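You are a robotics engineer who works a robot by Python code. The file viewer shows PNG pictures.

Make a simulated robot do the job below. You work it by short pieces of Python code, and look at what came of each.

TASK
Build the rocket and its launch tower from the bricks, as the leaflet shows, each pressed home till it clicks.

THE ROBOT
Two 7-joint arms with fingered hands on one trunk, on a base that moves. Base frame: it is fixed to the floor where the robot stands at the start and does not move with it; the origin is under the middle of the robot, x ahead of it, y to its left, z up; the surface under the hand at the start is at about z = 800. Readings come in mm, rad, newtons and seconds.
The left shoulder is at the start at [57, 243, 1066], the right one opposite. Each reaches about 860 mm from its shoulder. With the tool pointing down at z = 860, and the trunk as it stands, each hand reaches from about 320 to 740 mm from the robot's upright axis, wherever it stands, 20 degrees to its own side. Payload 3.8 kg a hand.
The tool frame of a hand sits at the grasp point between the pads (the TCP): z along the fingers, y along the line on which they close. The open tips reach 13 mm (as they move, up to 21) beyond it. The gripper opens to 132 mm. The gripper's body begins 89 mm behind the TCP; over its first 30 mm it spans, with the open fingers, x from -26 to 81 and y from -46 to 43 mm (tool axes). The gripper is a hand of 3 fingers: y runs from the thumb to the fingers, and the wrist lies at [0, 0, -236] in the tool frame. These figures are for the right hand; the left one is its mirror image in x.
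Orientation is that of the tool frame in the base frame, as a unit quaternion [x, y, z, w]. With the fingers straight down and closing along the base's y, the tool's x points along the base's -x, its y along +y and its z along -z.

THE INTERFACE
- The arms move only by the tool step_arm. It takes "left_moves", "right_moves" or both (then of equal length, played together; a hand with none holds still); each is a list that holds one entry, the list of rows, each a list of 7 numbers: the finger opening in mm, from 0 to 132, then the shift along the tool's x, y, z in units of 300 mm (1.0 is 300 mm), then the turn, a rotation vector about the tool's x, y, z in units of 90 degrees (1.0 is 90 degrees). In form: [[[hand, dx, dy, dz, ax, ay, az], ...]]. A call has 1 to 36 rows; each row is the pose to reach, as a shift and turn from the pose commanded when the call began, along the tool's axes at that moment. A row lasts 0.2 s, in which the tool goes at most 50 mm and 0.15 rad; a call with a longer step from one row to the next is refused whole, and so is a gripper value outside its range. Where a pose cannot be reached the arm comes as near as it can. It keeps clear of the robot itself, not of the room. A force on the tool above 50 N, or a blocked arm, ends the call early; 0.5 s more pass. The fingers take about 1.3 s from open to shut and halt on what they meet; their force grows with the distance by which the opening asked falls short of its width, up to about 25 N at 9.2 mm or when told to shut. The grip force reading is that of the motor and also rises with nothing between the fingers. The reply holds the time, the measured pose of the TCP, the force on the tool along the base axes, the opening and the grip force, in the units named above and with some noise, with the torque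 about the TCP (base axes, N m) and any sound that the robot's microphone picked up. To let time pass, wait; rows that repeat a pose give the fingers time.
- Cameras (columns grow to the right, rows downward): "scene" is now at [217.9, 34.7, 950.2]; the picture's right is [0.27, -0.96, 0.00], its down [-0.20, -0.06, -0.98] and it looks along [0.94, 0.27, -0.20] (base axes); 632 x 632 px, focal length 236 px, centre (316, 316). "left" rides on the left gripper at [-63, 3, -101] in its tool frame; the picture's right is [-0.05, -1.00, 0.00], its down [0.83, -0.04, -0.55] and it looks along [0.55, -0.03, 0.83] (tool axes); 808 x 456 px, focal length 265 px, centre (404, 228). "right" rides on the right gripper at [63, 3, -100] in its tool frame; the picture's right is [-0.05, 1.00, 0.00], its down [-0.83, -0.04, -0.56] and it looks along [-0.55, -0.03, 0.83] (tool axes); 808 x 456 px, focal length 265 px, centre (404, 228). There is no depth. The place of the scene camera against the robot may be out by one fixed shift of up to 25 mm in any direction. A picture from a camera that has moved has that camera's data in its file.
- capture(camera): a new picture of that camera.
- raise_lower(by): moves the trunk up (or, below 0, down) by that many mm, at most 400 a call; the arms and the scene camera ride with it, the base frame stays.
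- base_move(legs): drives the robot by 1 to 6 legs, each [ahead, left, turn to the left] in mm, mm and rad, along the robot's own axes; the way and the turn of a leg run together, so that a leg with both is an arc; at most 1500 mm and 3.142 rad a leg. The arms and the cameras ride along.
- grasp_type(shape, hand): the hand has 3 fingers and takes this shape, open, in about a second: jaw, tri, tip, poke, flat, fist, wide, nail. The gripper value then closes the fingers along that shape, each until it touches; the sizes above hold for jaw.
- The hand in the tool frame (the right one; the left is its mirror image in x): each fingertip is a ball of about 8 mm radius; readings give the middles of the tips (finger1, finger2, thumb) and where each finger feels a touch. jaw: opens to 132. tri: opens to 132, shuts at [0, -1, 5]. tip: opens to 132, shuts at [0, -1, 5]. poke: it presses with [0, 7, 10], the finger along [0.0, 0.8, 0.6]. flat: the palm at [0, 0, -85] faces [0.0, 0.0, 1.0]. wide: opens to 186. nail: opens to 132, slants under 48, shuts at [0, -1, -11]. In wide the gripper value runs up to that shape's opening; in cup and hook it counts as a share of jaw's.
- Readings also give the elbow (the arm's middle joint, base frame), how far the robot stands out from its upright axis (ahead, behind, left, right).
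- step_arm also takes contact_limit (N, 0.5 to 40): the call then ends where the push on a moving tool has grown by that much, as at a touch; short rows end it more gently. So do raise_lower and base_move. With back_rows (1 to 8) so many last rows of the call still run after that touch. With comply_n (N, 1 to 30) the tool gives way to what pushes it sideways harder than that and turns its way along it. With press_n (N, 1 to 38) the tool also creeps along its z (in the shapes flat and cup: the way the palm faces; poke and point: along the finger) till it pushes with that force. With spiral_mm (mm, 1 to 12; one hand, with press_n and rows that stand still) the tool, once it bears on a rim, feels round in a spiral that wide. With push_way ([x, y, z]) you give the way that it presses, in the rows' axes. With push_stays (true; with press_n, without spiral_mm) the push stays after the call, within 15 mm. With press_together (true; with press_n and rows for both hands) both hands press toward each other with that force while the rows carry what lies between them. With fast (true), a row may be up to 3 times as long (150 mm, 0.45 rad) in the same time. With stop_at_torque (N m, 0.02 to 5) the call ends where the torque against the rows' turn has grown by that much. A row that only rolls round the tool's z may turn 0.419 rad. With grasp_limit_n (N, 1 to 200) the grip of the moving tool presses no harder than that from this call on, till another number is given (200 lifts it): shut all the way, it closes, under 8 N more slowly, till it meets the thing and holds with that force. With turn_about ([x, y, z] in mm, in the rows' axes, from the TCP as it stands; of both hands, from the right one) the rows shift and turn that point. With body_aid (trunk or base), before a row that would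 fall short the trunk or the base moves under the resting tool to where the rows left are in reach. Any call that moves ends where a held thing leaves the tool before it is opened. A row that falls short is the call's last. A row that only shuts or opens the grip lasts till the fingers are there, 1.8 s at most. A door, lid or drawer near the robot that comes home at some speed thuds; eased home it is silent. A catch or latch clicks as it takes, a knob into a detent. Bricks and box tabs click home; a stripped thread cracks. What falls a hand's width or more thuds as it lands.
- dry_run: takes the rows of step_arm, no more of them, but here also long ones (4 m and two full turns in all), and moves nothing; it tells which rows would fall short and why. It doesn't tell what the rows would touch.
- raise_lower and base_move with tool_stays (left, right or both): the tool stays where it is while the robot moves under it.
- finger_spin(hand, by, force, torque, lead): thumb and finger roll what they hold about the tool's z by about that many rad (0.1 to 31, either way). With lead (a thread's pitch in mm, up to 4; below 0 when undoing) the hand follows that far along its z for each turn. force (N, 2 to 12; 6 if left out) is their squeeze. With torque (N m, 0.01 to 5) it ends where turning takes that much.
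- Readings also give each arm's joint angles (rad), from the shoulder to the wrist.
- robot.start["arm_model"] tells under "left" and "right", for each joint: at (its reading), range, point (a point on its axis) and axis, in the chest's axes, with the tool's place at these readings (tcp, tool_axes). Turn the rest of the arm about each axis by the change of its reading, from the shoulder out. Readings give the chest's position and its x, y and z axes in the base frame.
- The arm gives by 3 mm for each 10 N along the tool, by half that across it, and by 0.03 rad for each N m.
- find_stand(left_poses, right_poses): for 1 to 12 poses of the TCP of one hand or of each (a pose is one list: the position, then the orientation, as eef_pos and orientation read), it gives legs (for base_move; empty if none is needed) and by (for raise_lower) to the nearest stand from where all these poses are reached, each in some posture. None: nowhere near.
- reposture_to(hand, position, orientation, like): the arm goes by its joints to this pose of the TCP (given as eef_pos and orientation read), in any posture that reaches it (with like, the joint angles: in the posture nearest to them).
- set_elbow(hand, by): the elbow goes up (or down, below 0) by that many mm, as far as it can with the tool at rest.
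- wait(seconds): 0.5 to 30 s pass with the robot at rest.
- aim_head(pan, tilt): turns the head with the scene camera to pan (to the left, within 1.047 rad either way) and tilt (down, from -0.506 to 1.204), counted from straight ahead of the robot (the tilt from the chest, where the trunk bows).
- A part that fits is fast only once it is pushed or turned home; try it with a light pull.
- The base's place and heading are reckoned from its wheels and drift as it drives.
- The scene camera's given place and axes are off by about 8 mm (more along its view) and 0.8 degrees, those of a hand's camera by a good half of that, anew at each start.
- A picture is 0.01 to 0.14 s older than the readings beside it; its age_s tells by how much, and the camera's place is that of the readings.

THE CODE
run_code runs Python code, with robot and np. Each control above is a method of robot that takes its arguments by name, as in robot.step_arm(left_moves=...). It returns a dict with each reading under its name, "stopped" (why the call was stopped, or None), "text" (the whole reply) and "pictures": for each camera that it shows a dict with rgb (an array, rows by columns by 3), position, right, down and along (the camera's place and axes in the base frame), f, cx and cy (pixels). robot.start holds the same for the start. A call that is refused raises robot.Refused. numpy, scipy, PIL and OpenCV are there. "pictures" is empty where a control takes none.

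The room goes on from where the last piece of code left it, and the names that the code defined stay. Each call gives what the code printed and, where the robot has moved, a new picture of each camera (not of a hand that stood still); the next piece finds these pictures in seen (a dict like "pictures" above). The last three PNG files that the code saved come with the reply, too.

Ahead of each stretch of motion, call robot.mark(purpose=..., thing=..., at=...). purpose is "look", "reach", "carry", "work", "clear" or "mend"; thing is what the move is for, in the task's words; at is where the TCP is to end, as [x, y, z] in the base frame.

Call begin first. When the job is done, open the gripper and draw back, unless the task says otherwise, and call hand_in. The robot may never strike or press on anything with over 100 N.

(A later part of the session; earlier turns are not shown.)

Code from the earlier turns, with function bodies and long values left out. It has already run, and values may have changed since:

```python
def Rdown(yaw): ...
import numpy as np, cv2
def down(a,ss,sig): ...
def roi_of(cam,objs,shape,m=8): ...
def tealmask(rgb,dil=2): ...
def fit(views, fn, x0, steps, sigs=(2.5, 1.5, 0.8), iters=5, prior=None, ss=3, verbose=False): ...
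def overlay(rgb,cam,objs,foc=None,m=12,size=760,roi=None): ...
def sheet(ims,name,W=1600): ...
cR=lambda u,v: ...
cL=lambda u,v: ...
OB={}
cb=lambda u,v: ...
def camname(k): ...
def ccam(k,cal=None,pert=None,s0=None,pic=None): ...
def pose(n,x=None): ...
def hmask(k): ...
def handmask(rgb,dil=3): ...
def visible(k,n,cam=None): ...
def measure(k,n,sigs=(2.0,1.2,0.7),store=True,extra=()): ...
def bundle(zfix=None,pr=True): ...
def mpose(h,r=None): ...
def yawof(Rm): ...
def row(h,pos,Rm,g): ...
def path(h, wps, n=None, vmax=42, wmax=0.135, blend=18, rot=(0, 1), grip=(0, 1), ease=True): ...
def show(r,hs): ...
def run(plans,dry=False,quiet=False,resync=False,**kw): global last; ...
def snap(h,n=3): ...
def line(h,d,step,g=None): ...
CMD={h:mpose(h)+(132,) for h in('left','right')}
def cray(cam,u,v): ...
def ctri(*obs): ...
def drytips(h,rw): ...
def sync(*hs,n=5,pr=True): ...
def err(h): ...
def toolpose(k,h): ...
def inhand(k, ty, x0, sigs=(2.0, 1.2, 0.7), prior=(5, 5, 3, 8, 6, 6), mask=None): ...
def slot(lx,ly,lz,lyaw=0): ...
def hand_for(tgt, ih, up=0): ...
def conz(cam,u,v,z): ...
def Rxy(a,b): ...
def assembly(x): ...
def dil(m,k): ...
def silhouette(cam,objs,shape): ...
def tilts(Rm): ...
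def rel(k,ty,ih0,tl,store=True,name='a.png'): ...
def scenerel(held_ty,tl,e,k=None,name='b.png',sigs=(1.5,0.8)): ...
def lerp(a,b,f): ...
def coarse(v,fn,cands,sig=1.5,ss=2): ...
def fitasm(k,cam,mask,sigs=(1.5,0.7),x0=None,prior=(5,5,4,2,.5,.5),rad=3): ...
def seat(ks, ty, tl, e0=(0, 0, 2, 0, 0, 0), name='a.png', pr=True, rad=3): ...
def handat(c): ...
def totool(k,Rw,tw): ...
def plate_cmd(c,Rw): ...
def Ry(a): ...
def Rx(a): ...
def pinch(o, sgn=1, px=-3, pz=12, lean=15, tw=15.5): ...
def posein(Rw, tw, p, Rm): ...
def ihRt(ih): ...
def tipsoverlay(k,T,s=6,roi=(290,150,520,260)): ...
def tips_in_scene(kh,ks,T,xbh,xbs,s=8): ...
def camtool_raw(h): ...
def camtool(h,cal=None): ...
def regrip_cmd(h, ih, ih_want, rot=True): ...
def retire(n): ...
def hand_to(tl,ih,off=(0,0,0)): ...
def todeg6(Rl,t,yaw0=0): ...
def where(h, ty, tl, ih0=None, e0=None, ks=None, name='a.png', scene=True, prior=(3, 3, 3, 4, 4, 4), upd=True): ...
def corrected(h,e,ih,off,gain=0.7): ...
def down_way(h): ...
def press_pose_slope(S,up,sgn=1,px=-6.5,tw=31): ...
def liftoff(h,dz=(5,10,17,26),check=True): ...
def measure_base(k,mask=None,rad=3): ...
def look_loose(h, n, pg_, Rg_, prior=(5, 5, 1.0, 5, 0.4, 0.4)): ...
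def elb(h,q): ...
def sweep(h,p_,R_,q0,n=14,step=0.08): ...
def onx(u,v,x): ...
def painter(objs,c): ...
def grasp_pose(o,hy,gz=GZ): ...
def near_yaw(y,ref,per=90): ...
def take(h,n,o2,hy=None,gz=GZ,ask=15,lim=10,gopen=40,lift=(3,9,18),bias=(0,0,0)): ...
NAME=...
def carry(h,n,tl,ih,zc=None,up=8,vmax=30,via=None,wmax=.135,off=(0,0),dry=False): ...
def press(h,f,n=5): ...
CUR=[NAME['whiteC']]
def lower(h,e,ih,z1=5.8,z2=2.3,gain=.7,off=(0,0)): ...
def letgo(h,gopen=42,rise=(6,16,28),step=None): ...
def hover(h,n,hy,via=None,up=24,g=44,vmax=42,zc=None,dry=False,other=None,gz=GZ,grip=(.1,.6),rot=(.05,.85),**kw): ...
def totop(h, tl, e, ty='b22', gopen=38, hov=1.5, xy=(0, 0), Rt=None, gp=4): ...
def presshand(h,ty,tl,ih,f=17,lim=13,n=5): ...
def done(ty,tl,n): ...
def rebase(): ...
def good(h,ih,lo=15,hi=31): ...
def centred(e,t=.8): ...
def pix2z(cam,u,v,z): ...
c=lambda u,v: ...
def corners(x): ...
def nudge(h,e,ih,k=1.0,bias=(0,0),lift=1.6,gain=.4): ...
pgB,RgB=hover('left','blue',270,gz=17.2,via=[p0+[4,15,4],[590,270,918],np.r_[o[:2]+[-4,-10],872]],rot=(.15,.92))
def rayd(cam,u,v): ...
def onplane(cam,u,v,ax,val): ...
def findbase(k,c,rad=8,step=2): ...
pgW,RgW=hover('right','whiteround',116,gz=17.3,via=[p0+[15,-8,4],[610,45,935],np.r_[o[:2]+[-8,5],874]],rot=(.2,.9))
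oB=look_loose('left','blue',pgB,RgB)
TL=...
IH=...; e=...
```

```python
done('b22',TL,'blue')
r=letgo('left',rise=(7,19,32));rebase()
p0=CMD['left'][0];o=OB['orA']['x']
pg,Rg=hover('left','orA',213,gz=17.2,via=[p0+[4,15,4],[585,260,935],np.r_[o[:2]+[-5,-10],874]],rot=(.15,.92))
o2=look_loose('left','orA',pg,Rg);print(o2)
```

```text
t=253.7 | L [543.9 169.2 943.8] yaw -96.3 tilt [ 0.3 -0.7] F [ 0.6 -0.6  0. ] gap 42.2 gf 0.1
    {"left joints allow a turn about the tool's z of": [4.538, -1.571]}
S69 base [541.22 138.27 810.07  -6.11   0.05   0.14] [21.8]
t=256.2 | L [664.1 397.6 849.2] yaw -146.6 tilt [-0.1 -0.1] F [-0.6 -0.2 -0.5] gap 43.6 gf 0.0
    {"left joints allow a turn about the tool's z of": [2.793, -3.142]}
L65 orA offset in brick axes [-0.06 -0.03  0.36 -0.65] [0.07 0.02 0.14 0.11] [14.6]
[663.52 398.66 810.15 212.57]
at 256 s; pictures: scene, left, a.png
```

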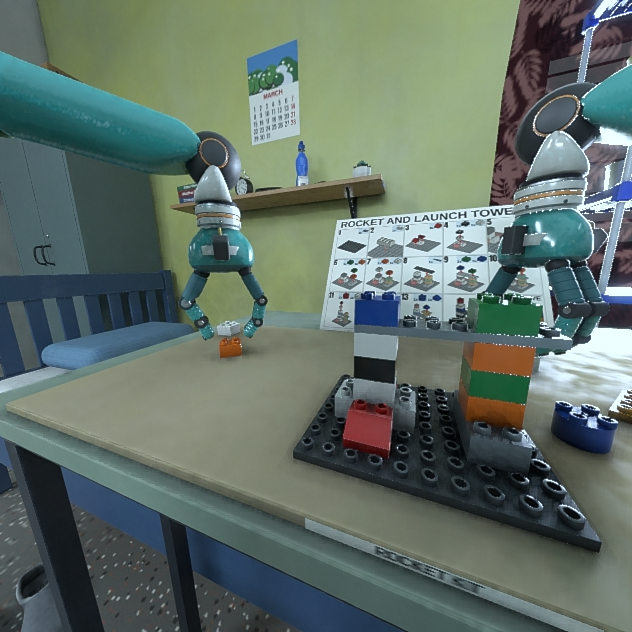

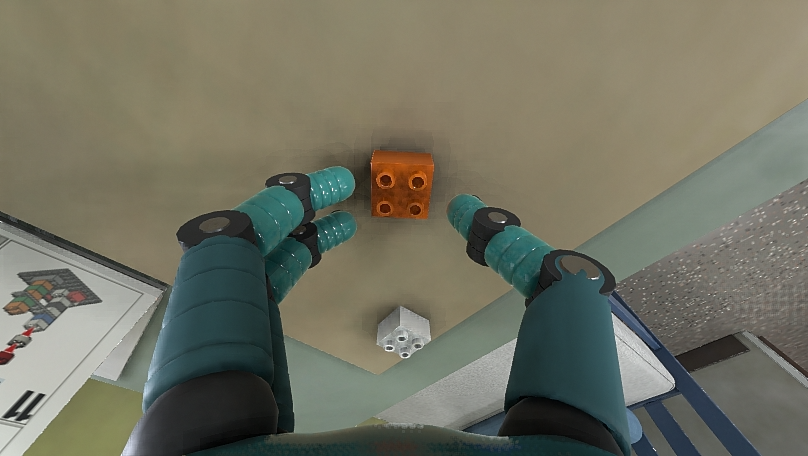

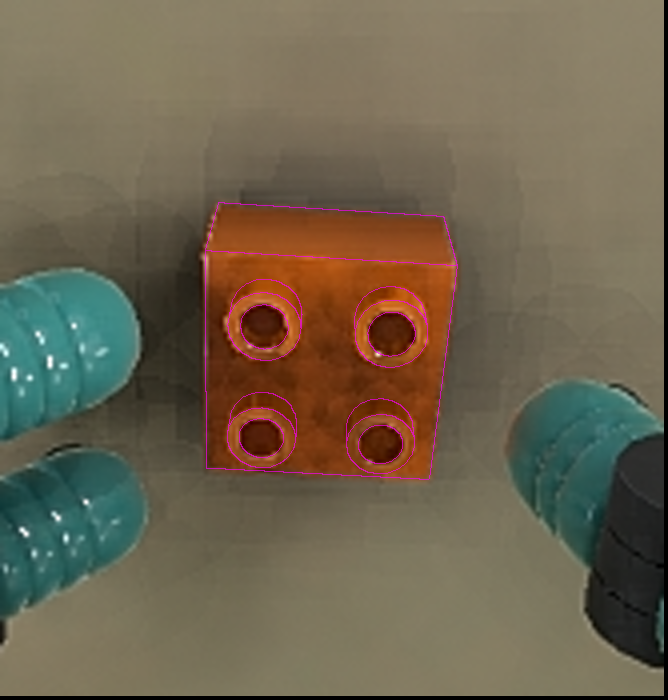

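```python
src='''
def carry2(h,n,tl,ih,via,up=7.5,vmax=30,off=(0,0),top=14,wmax=.135,rot=(.05,.9),dry=False):
    p1,R1=hand_to(tl,ih,(off[0],off[1],up));p0,R0,g=CMD[h]
    pl=path(h,(list(via)+[p1+[0,0,top]],R1,g),vmax=vmax,wmax=wmax,blend=12,rot=rot)+[(p1+[0,0,top*.5],R1,g),(p1+[0,0,top*.15],R1,g),(p1,R1,g)]
    rr=robot.dry_run(**{h+'_moves':[[row(h,*w) for w in pl[:36]]]})
    if 'every row' not in rr['text'] or dry: print(rr['text']);return None
    robot.mark(purpose='carry',thing=NAME[n],at=p1.tolist())
    return run({h:pl})
'''
open('blib17.py','w').write(src);exec(compile(src,'/workdir/runs/start0/blib17.py','exec'))
IH=take('left','orA',o2,gz=16.8)
if good('left',IH):
    TL=[0,-48,108.8,180]
    r=carry2('left','orA',TL,IH,[[660,388,868],[590,228,954]],off=(0.3,-1),top=12)
    e,IH=where('left','b22',TL,ih0=IH,prior=(1.5,1.5,1.5,3,3,3),upd=False)
```

```text
t=258.3 | L [665.9 397.9 826. ] yaw -147.5 tilt [-0.2 -0.1] F [0.2 0.1 1.2] gap 28.8 gf 10.1
    {'left_mean force': [0.01, -0.25, -0.03], 'left_touch': [[-12.0, 16.2, 4.3], [10.8, 16.7, 5.2], [-0.4, -15.4, 3.2]], 'right_mean force': [0.57, 0.05, 0.12], "left joints allow a turn about the tool's z of": [2.793, -3.142]}
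t=259.3 | L [663.2 400.6 844.3] yaw -147.5 tilt [-0.1 -0. ] F [-0.1  0.1  0.6] gap 28.1 gf 10.2
    {'left_touch': [[-11.9, 16.3, 4.7], [11.4, 15.5, 5.5], [0.0, -15.8, 4.5]], "left joints allow a turn about the tool's z of": [2.793, -3.142]}
[[-12.2, 21.8, 5.3], [12.4, 22.1, 4.8], [-0.4, -21.9, 3.4]]
inhand [  0.44  -0.46 -17.44   0.33  -0.34   0.05] [0.07 0.08 0.11 0.11 0.21 0.13] [13.9]
t=263.0 | L [537.1  89.2 943.1] yaw 173.6 tilt [-0.  -0.5] F [ 0.3  0.4 -0.4] gap 28.0 gf 10.4
    {'left_touch': [[-12.6, 15.9, 5.4], [12.0, 16.0, 4.8], [0.1, -15.4, 4.5]], "left joints allow a turn about the tool's z of": [2.967, -3.491]}
   L67 base [541.61 138.09 810.03  -6.02   0.05  -0.03] [15.2]
   S70 base [541.23 138.35 810.08  -6.07   0.1    0.14] [24.1]
  start [-0.75 -1.08  8.93 -0.13 -0.02 -0.17] 
brick-seat [-0.9  -0.81  8.79  0.05  0.56  0.33] +- [0.04 0.05 0.06 0.08 0.13 0.09] [14.3 37.4]
  inhand [  0.84  -0.57 -16.68   0.55  -1.1   -0.38]
at 263 s; pictures: scene, left, a.png
```

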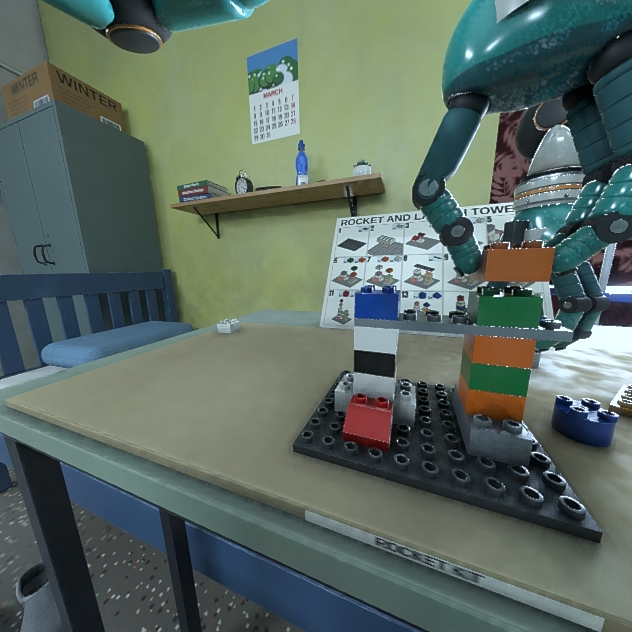

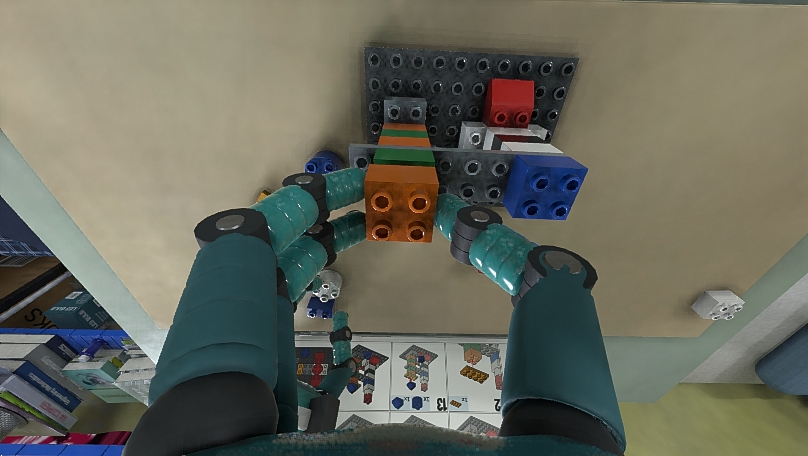

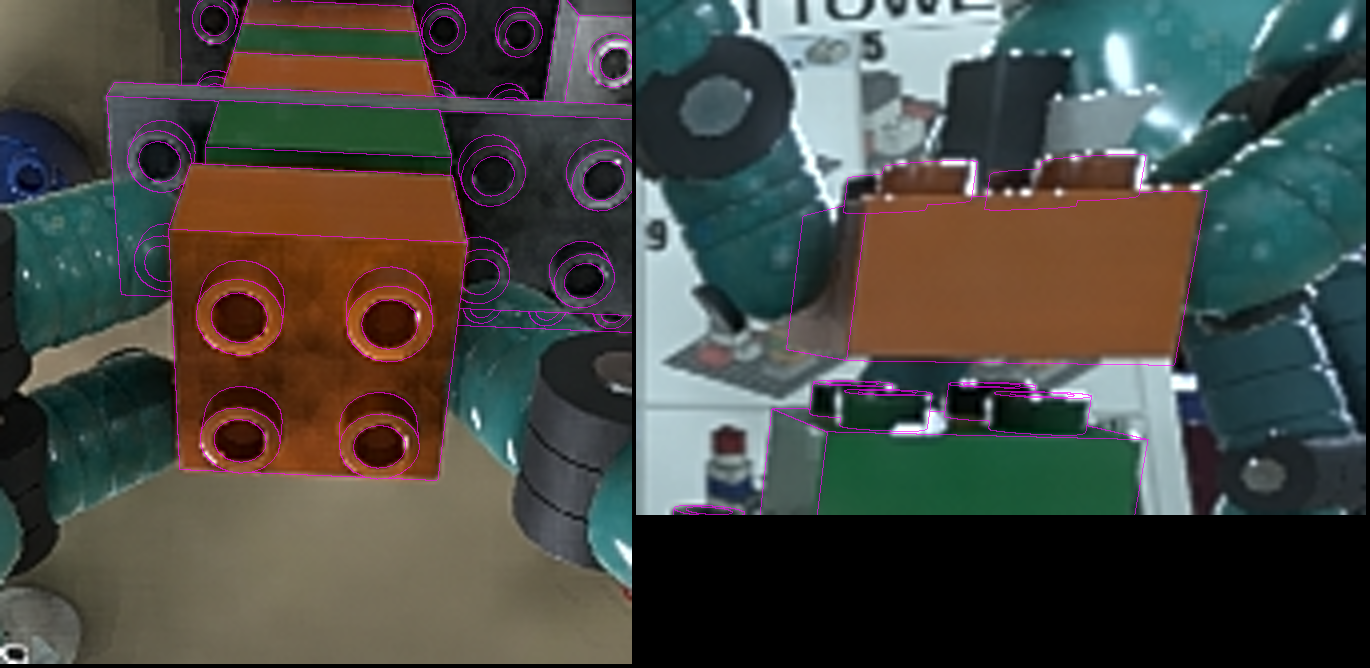

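```python
r=lower('left',e,IH,z1=6.5,z2=3.0,off=(-0.2,-0.2),gain=.3)
e,IH=where('left','b22',TL,ih0=IH,prior=(1.5,1.5,1.5,3,3,3),upd=False)
if centred(e,.65): e,IH=presshand('left','b22',TL,IH,n=6)
```

```text
t=264.0 | L [537.7  90.3 937.6] yaw 173.6 tilt [ 0.1 -0.6] F [-0.5  0.1  1.1] gap 28.0 gf 10.0
    {'left_touch': [[-12.6, 16.7, 4.3], [10.9, 16.0, 4.7], [0.4, -15.7, 4.4]], "left joints allow a turn about the tool's z of": [2.967, -3.491]}
   L68 base [542.09 137.68 809.02  -5.96  -0.01   0.03] [15.6]
   S71 base [541.63 138.58 809.98  -5.95   0.08   0.07] [23.5]
  start [-0.07 -0.01  3.68 -0.35 -0.01 -0.29] 
brick-seat [-0.32  0.09  3.74 -0.33  0.13  0.24] +- [0.03 0.04 0.04 0.07 0.11 0.09] [14.5 34.4]
  inhand [  0.97  -0.43 -16.31   0.29  -0.67  -0.36]
t=265.4 | L [538.8  89.4 932.8] yaw 173.5 tilt [ 0.3 -0.9] F [ 0.8 -0.3 16.1] gap 28.1 gf 13.8
    {'left_mean force': [-0.01, 0.3, 10.58], 'left_touch': [[-11.5, 16.6, 5.0], [11.8, 16.9, 4.6], [-0.2, -16.4, 4.1]], 'right_mean force': [0.2, 0.01, 0.05], "left joints allow a turn about the tool's z of": [2.967, -3.491], 'heard': 'click'}
sync left shift [-0.94  0.65 -7.26] [7.4 6.1 1.5] | meas-cmd [ 0.94 -0.65  7.26] [-7.4 -6.1 -1.5]
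   L69 base [542.27 139.   809.66  -5.92   0.1    0.02] [15.7]
   S72 base [541.48 138.59 810.04  -5.88   0.14   0.14] [23.5]
  start [ 0.05  0.11 -0.06 -0.19 -0.04 -0.9 ] 
brick-seat [-0.23  0.16  0.15 -0.24 -0.02 -0.56] +- [0.03 0.04 0.04 0.07 0.1  0.08] [14.1 30.9]
  inhand [  0.76  -0.86 -14.2    0.42  -0.79   0.19]
at 265 s; pictures: scene, left, a.png
```

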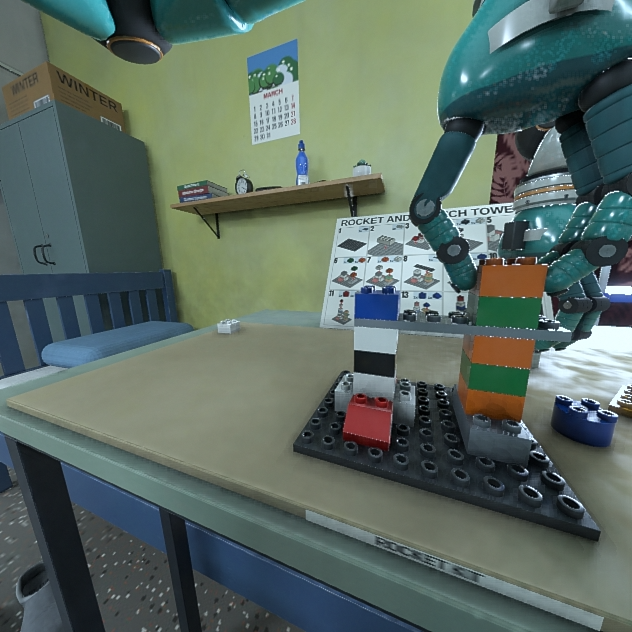

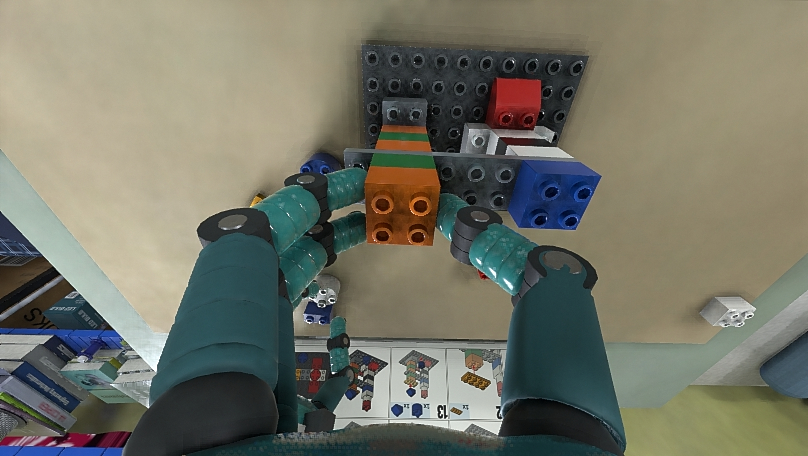

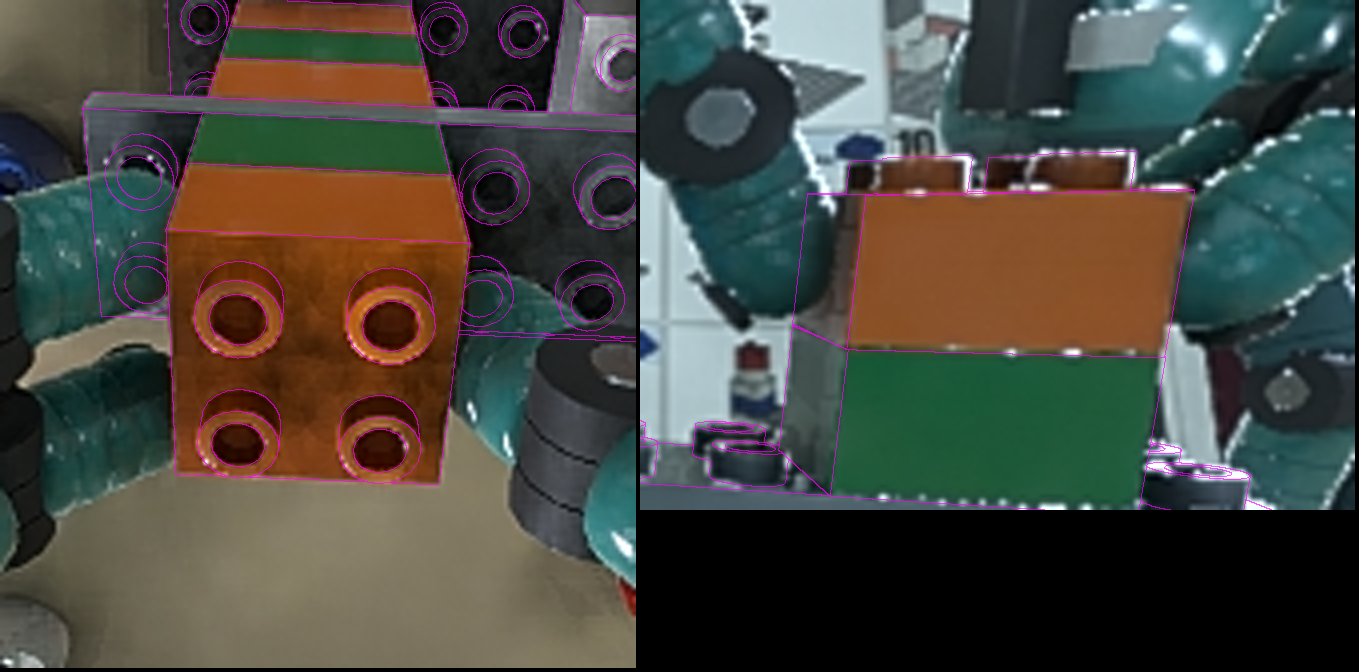

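```python
done('b22',TL,'orA')
r=letgo('left',rise=(7,19,32));rebase()
p0=CMD['left'][0];o=OB['whiteB']['x']
pg,Rg=hover('left','whiteB',178,gz=16.8,via=[p0+[6,15,4],[620,230,958],np.r_[o[:2]+[-8,-10],874]])
o2=look_loose('left','whiteB',pg,Rg);print(o2)
```

```text
t=266.9 | L [536.7  91.3 963.9] yaw 173.6 tilt [-0.1 -0.6] F [0.3 0.5 0.4] gap 42.1 gf 0.1
    {"left joints allow a turn about the tool's z of": [2.967, -3.316]}
S73 base [541.44 138.77 810.11  -6.07   0.     0.14] [24.]
t=269.9 | L [772.4 477.9 850. ] yaw 178.1 tilt [-0.1  0. ] F [ 0.9 -0.4  0.1] gap 44.0 gf 0.1
    {"left joints allow a turn about the tool's z of": [1.745, -4.189]}
L70 whiteB offset in brick axes [0.43 0.02 0.43 0.07] [0.06 0.02 0.11 0.09] [20.4]
[770.15 478.86 810.22 178.25]
at 270 s; pictures: scene, left, a.png
```

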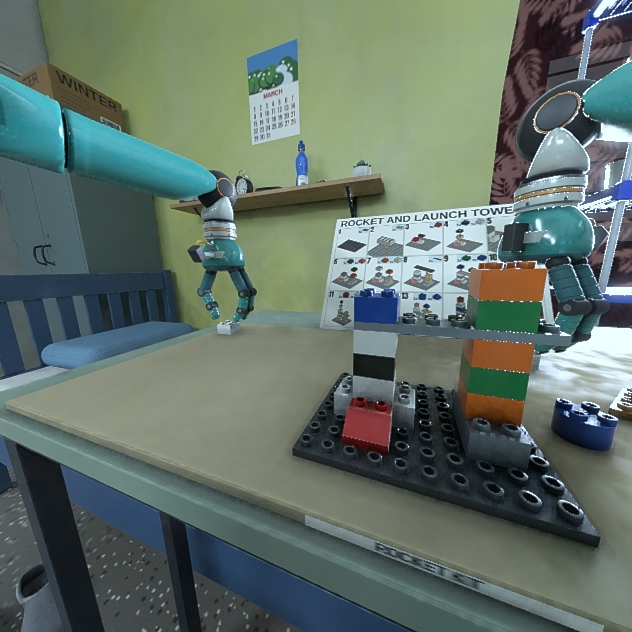

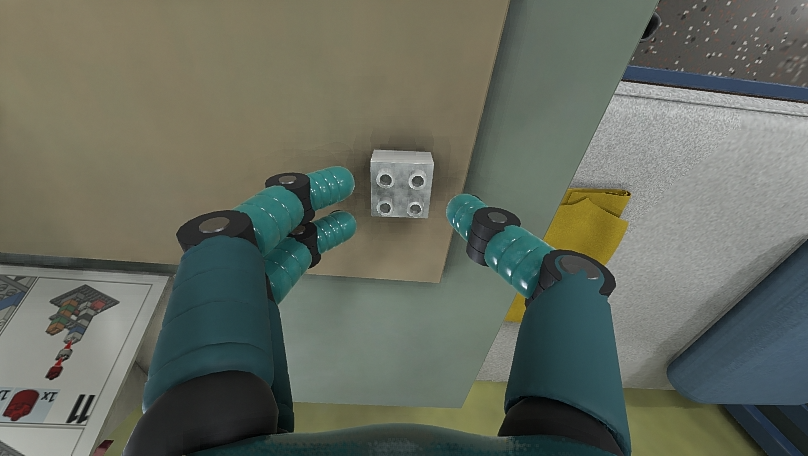

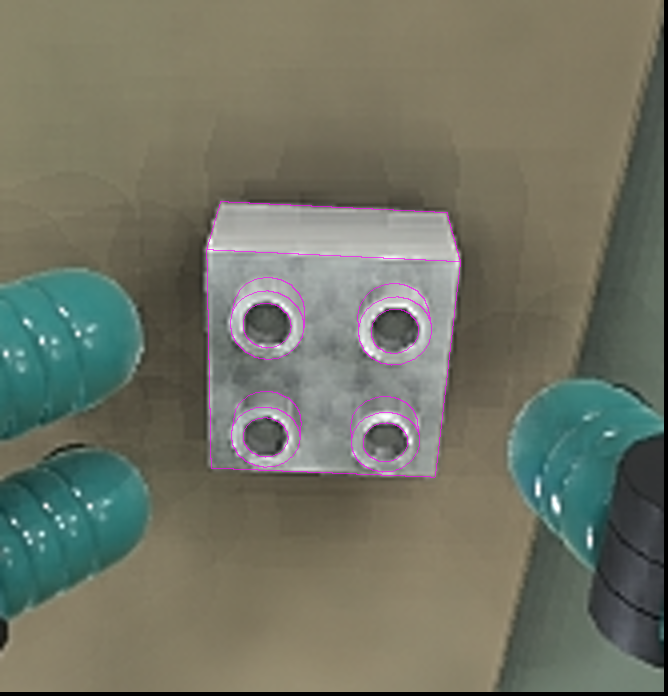

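```python
IH=take('left','whiteB',o2,gz=16.8)
if good('left',IH):
    TL=[0,32,108.8,180]
    r=carry2('left','whiteB',TL,IH,[[762,468,868],[595,238,952]],off=(0.8,-0.2),top=12)
    e,IH=where('left','b22',TL,ih0=IH,prior=(1.5,1.5,1.5,3,3,3),upd=False)
```

```text
t=271.8 | L [771.6 477.4 826.2] yaw 178.1 tilt [-0.1  0.1] F [0.4 0.7 0.1] gap 28.1 gf 10.5
    {'left_mean force': [0.01, -0.08, 0.47], 'left_touch': [[-11.6, 16.1, 5.3], [11.8, 15.9, 5.2], [0.4, -15.8, 3.0]], 'right_mean force': [-0.19, 0.14, -0.69], "left joints allow a turn about the tool's z of": [1.745, -4.189]}
t=272.8 | L [770.6 478.9 843.6] yaw 178.1 tilt [-0.1  0.1] F [-1.2 -0.4 -0.6] gap 27.1 gf 9.7
    {'left_touch': [[-11.0, 16.2, 5.4], [11.4, 16.0, 5.0], [-0.1, -16.1, 4.1]], "left joints allow a turn about the tool's z of": [1.745, -4.189]}
[[-11.9, 22.5, 5.1], [11.4, 22.2, 5.5], [-1.0, -22.5, 4.2]]
inhand [ -0.84  -0.55 -16.49  -0.24  -0.31   0.87] [0.07 0.08 0.12 0.12 0.21 0.13] [22.1]
t=277.0 | L [545.6 169.8 942.6] yaw 174.3 tilt [-1.3 -0.2] F [0.1 0.1 0.2] gap 27.0 gf 10.0
    {'left_touch': [[-10.5, 15.4, 4.2], [12.2, 15.2, 5.3], [-0.2, -16.7, 4.3]], "left joints allow a turn about the tool's z of": [2.967, -3.491]}
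   L72 base [542.75 139.14 810.41  -5.91  -0.15   0.02] [16.8]
   S74 base [541.38 138.79 810.1   -6.02   0.03   0.13] [22.7]
  start [-0.28 -0.02  8.94  0.22  0.25  0.31] 
brick-seat [-0.23 -0.04  8.66  0.1   0.2   0.54] +- [0.05 0.05 0.08 0.08 0.14 0.09] [21.9 36.7]
  inhand [ -0.66  -0.41 -15.91  -0.23  -0.45   0.64]
at 277 s; pictures: scene, left, a.png
```

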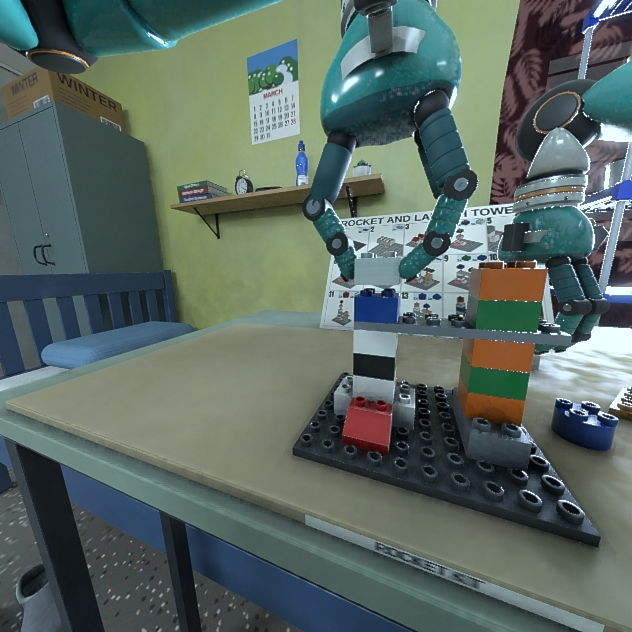

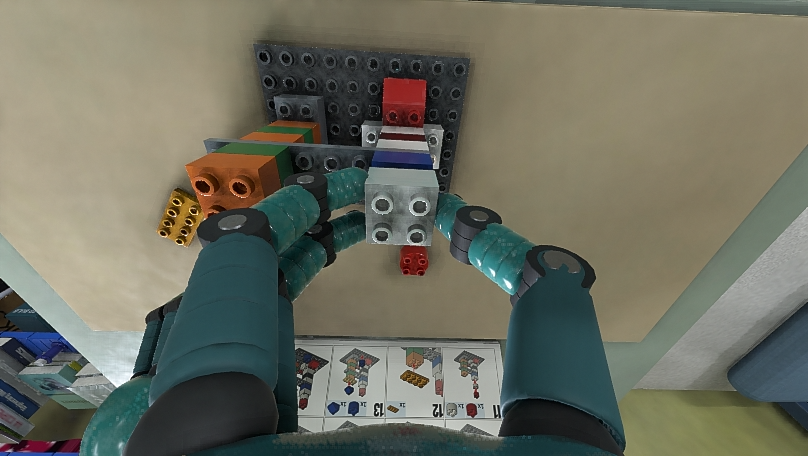

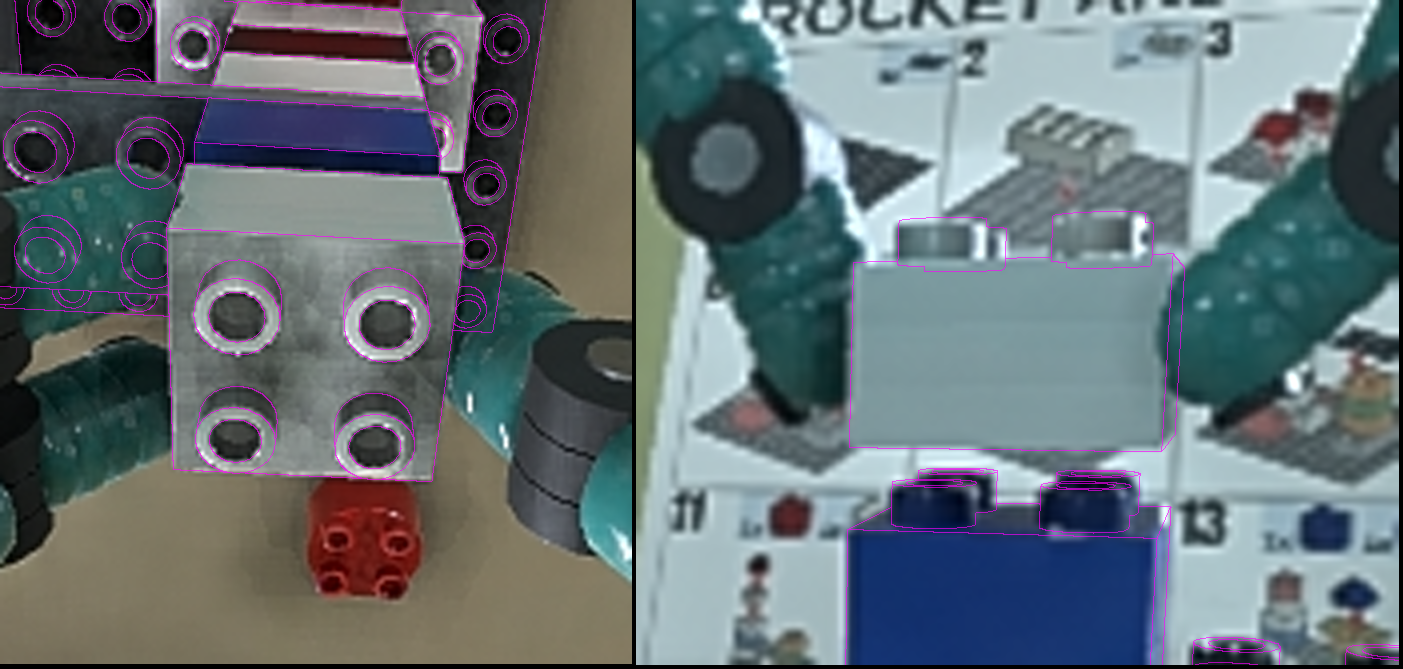

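```python
r=lower('left',e,IH,z1=6.5,z2=3.0,off=(-0.1,0),gain=.3)
e,IH=where('left','b22',TL,ih0=IH,prior=(1.5,1.5,1.5,3,3,3),upd=False)
if centred(e,.65): e,IH=presshand('left','b22',TL,IH,n=6)
```

```text
t=277.8 | L [544.9 170.4 937.4] yaw 173.8 tilt [-0.6 -0.2] F [-0.4 -0.2  2.9] gap 26.6 gf 9.8
    {'left_touch': [[-10.2, 16.4, 5.2], [11.3, 15.9, 4.7], [0.0, -15.6, 2.6]], "left joints allow a turn about the tool's z of": [2.967, -3.491]}
   L73 base [542.4  138.04 808.99  -5.97  -0.05  -0.01] [16.1]
   S75 base [541.42 138.75 810.05  -6.02   0.02   0.08] [22.4]
  start [ 0.32  0.99  4.5  -0.13  0.15 -1.  ] 
brick-seat [ 0.35  1.03  4.22 -0.18  0.22 -0.71] +- [0.03 0.05 0.04 0.08 0.11 0.08] [20.7 28.7]
  inhand [ -0.8   -0.53 -15.58  -0.02  -0.33   1.31]
at 278 s; pictures: scene, left, a.png
```

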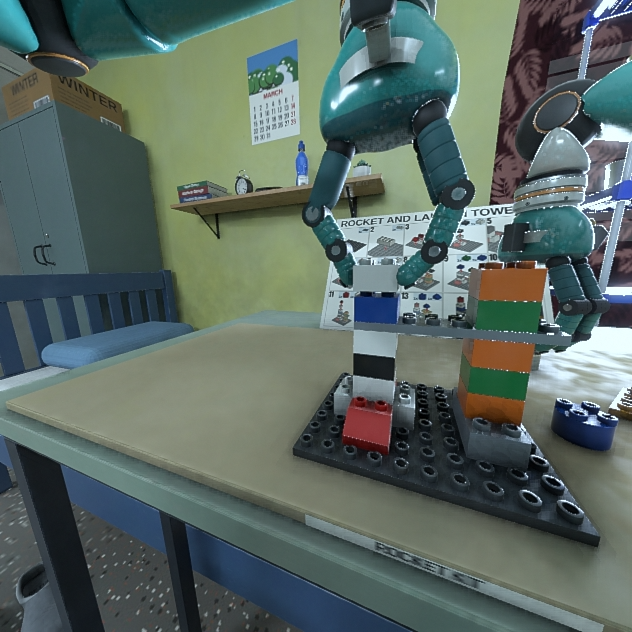

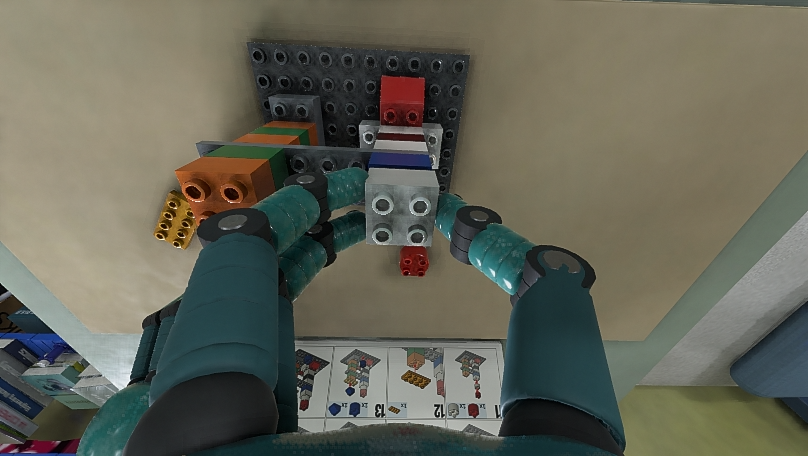

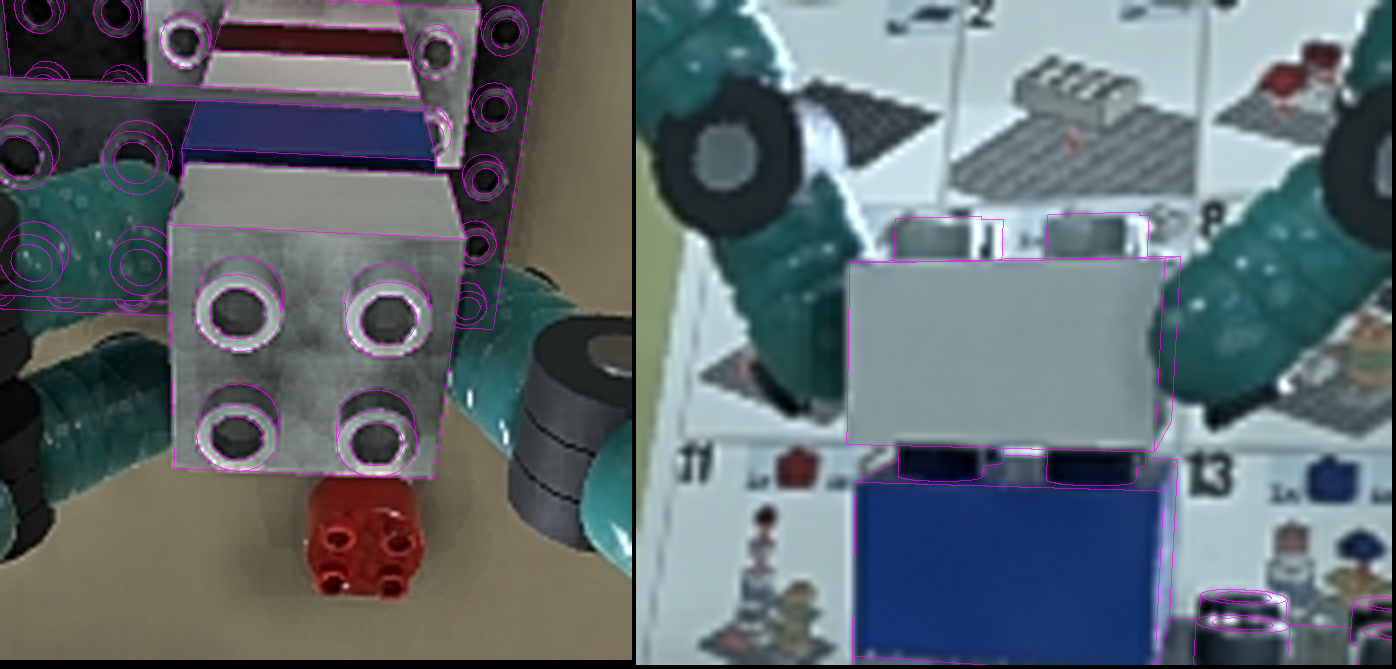

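```python
r=nudge('left',e,IH,k=0.95)
e,IH=where('left','b22',TL,ih0=IH,prior=(1.5,1.5,1.5,3,3,3),upd=False)
if centred(e,.65): e,IH=presshand('left','b22',TL,IH,n=6)
```

```text
t=278.5 | L [545.  168.6 936.4] yaw 174.3 tilt [-1.  -0.3] F [0.4 0.3 2.2] gap 26.6 gf 10.5
    {'left_touch': [[-11.5, 15.8, 4.9], [11.3, 16.0, 5.2], [-0.1, -15.8, 3.8]], "left joints allow a turn about the tool's z of": [2.967, -3.491]}
   L74 base [541.85 137.41 810.19  -5.79  -0.08  -0.06] [16.3]
   S76 base [541.23 138.44 810.01  -5.88   0.05   0.09] [22.7]
  start [ 0.08 -0.02  3.78  0.04  0.45 -0.4 ] 
brick-seat [ 0.08  0.04  3.56  0.01  0.54 -0.12] +- [0.03 0.05 0.05 0.07 0.12 0.08] [20.6 30.4]
  inhand [ -0.78  -0.66 -15.66  -0.19  -0.78   1.22]
t=279.9 | L [544.3 168.6 932.5] yaw 174.2 tilt [-0.9 -0.4] F [-1.1  2.9 15.3] gap 28.1 gf 13.0
    {'left_mean force': [-0.71, 1.78, 11.19], 'left_touch': [[-11.8, 15.4, 4.9], [12.0, 16.1, 5.1], [0.2, -16.6, 4.5]], 'right_mean force': [-0.18, -0.18, -0.01], "left joints allow a turn about the tool's z of": [2.967, -3.142], 'heard': 'click'}
sync left shift [ 0.69  0.25 -7.52] [0.9 1.1 1.5] | meas-cmd [-0.69 -0.25  7.52] [-0.9 -1.1 -1.5]
   L75 base [541.36 137.3  809.54  -5.91  -0.16   0.03] [16.4]
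   S77 base [541.21 138.41 810.02  -5.92   0.01   0.14] [22.3]
  start [ 0.17 -0.01  0.09  0.17  0.52 -0.85] 
brick-seat [ 0.12 -0.06  0.2   0.06  0.35 -0.94] +- [0.03 0.04 0.04 0.07 0.11 0.09] [20.9 26. ]
  inhand [ -0.74  -0.65 -13.83  -0.2   -0.72   1.74]
at 280 s; pictures: scene, left, a.png
```

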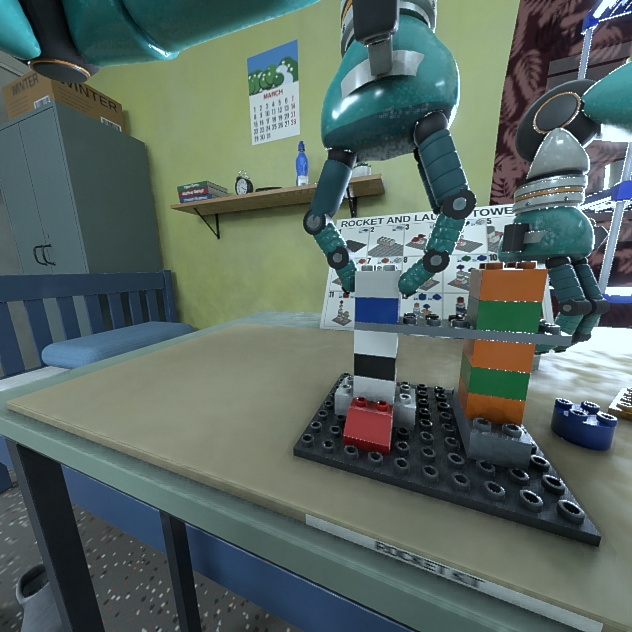

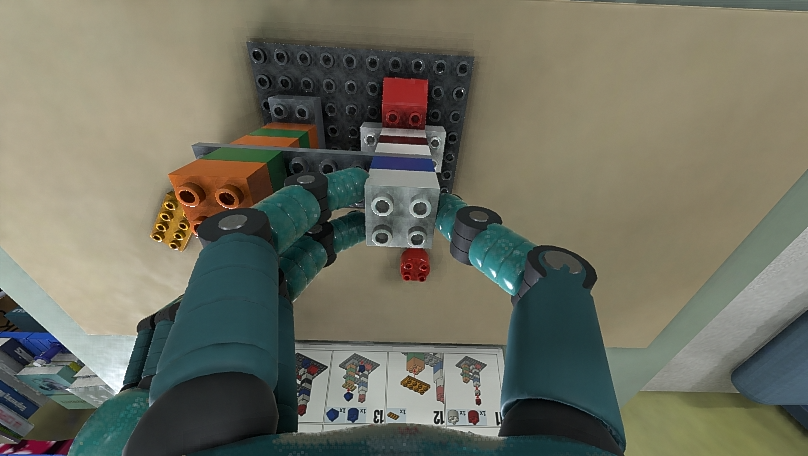

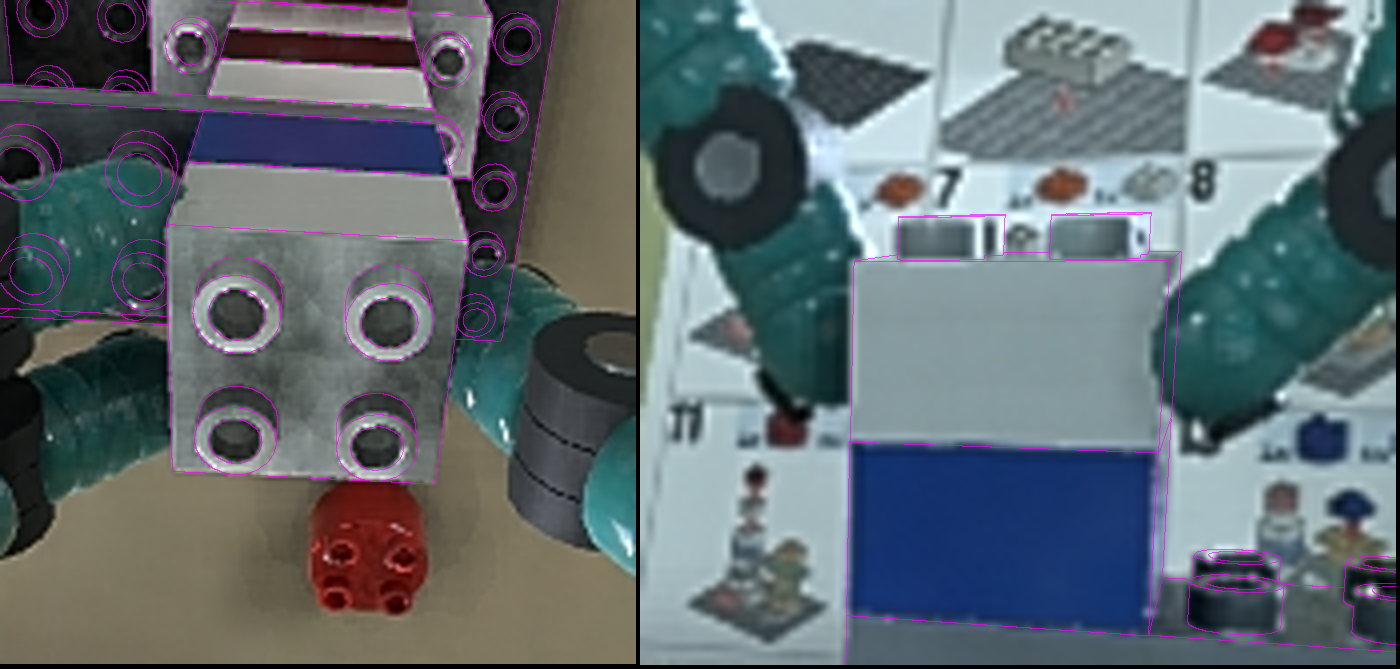

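```python
done('b22',TL,'whiteB')
r=letgo('left',rise=(7,19,32));rebase()
p0=CMD['left'][0];pw=np.array([585,385,1000.])
robot.mark(purpose='clear',thing=NAME['whiteB'],at=pw.tolist())
r=run({'left':path('left',([p0+[3,15,12],pw],Rdown(240),44),rot=(.15,1))})
CUR[0]=NAME['whiteround']
oW=look_loose('right','whiteround',pgW,RgW);print(oW)
```

```text
t=281.4 | L [544.7 168.1 964. ] yaw 174.4 tilt [-1.1 -0.4] F [-0.2 -0.1 -0.6] gap 42.1 gf 0.0
    {"left joints allow a turn about the tool's z of": [2.967, -3.491]}
S78 base [541.17 138.49 810.05  -5.83   0.1    0.15] [23.5]
t=284.1 | L [584.5 384.6 999. ] yaw -120.0 tilt [-0.1 -0.1] F [0.2 0.  0. ] gap 43.2 gf 0.0
    {"left joints allow a turn about the tool's z of": [3.491, -2.443]}
R49 whiteround offset in brick axes [-3.27  2.08 -0.27  0.49] [0.06 0.02 0.11 0.11] [25.3]
[705.37 -17.29 809.52 116.41]
at 284 s; pictures: scene, left, a.png
```

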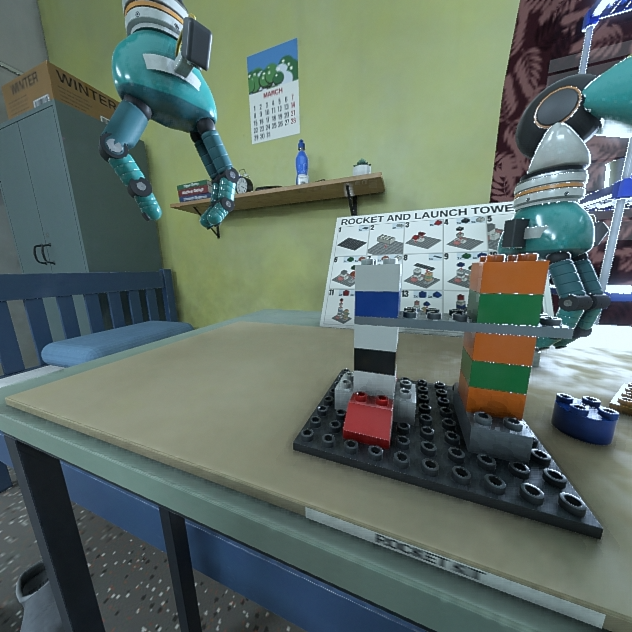

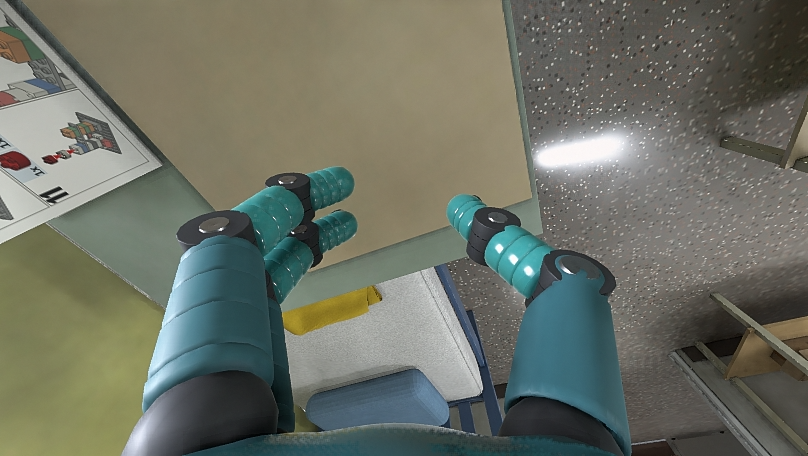

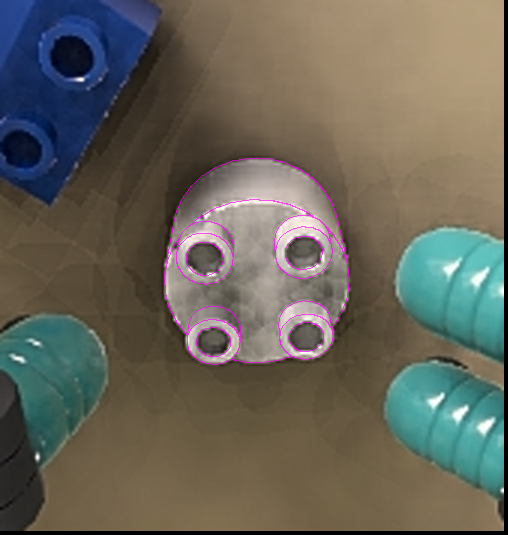

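```python
IH=take('right','whiteround',oW,gz=17.6,ask=12,gopen=38,bias=(0,-1.5,0))
```

```text
t=286.6 | R [707.6 -16.5 827.2] yaw 116.2 tilt [ 0. -0.] F [-0.6 -0.6  0.9] gap 25.5 gf 7.1
    {'left_mean force': [0.23, -0.17, 0.18], 'right_mean force': [0.13, -0.38, -0.12], 'right_touch': [[6.8, 14.2, 3.2], [-9.1, 15.4, 4.7], [-1.1, -13.7, 4.0]], "right joints allow a turn about the tool's z of": [5.585, -0.349]}
t=287.6 | R [706.2 -16.6 846.4] yaw 116.2 tilt [ 0. -0.] F [ 0.5  0.8 -0.7] gap 25.2 gf 7.6
    {'right_touch': [[8.4, 13.9, 4.6], [-8.9, 16.4, 5.0], [-1.8, -14.0, 4.2]], "right joints allow a turn about the tool's z of": [5.585, -0.349]}
[[12.2, 19.0, 4.1], [-12.5, 21.2, 6.3], [0.2, -21.1, 4.3]]
inhand [  1.52   1.47 -17.25  -1.62  -1.18   0.49] [0.06 0.05 0.09 0.1  0.14 0.11] [28.1]
at 288 s; pictures: scene, right, a.png
```

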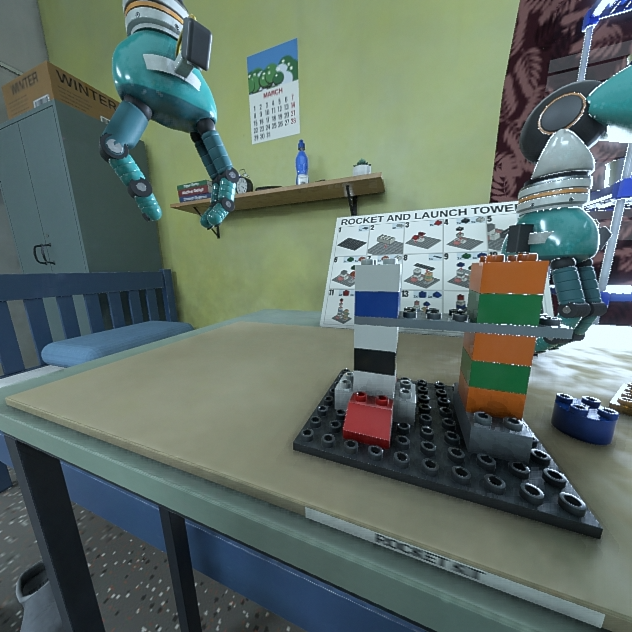

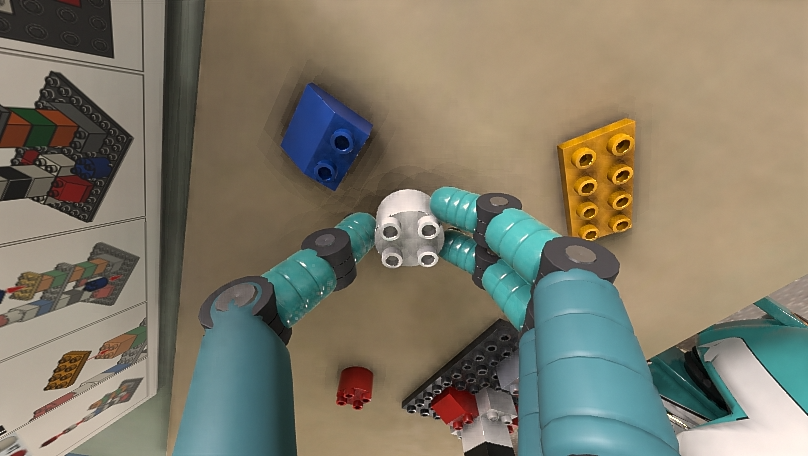

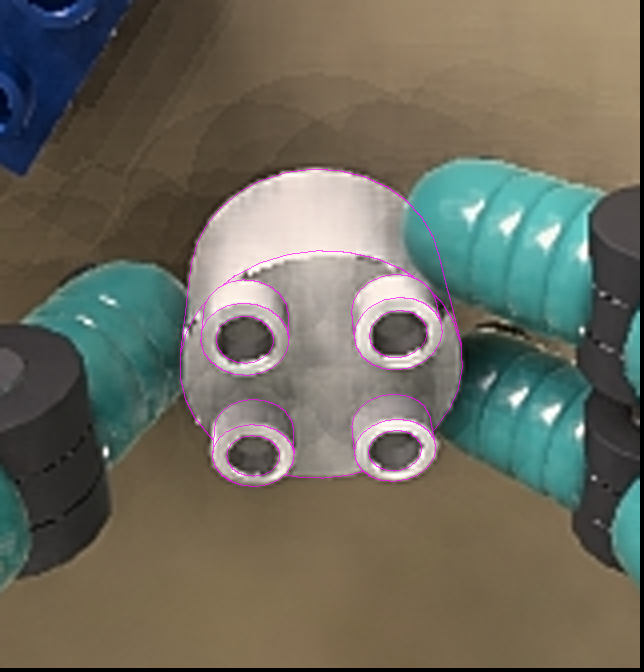

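```python
TL=[0,32,128.0,90]
r=carry2('right','whiteround',TL,IH,[[700,-5,872],[615,135,973]],off=(0.3,-1.8),top=12,vmax=28)
e,IH=where('right','round',TL,ih0=IH,prior=(1.5,1.5,1.5,3,3,3),upd=False)
```

```text
t=291.0 | R [546.6 166.9 963. ] yaw 86.0 tilt [-1.4  0.5] F [-0.3  0.   0.5] gap 24.7 gf 7.0
    {'right_touch': [[7.5, 14.4, 4.3], [-9.0, 16.0, 4.6], [-0.9, -13.7, 4.1]], "right joints allow a turn about the tool's z of": [4.887, -1.571]}
   R51 base [541.49 135.82 809.75  -6.01  -0.12  -0.12] [16.1]
   S79 base [541.1  138.61 810.04  -5.69   0.16   0.21] [26.2]
  start [ 0.21 -0.22  4.37  2.78 -2.25 -0.03] 
brick-seat [ 0.25 -0.01  3.99  2.69 -2.43 -0.13] +- [0.06 0.09 0.1  0.15 0.17 0.17] [33.3 50.1]
  inhand [  0.7    1.2  -20.37   0.65  -1.65   2.96]
at 291 s; pictures: scene, right, a.png
```

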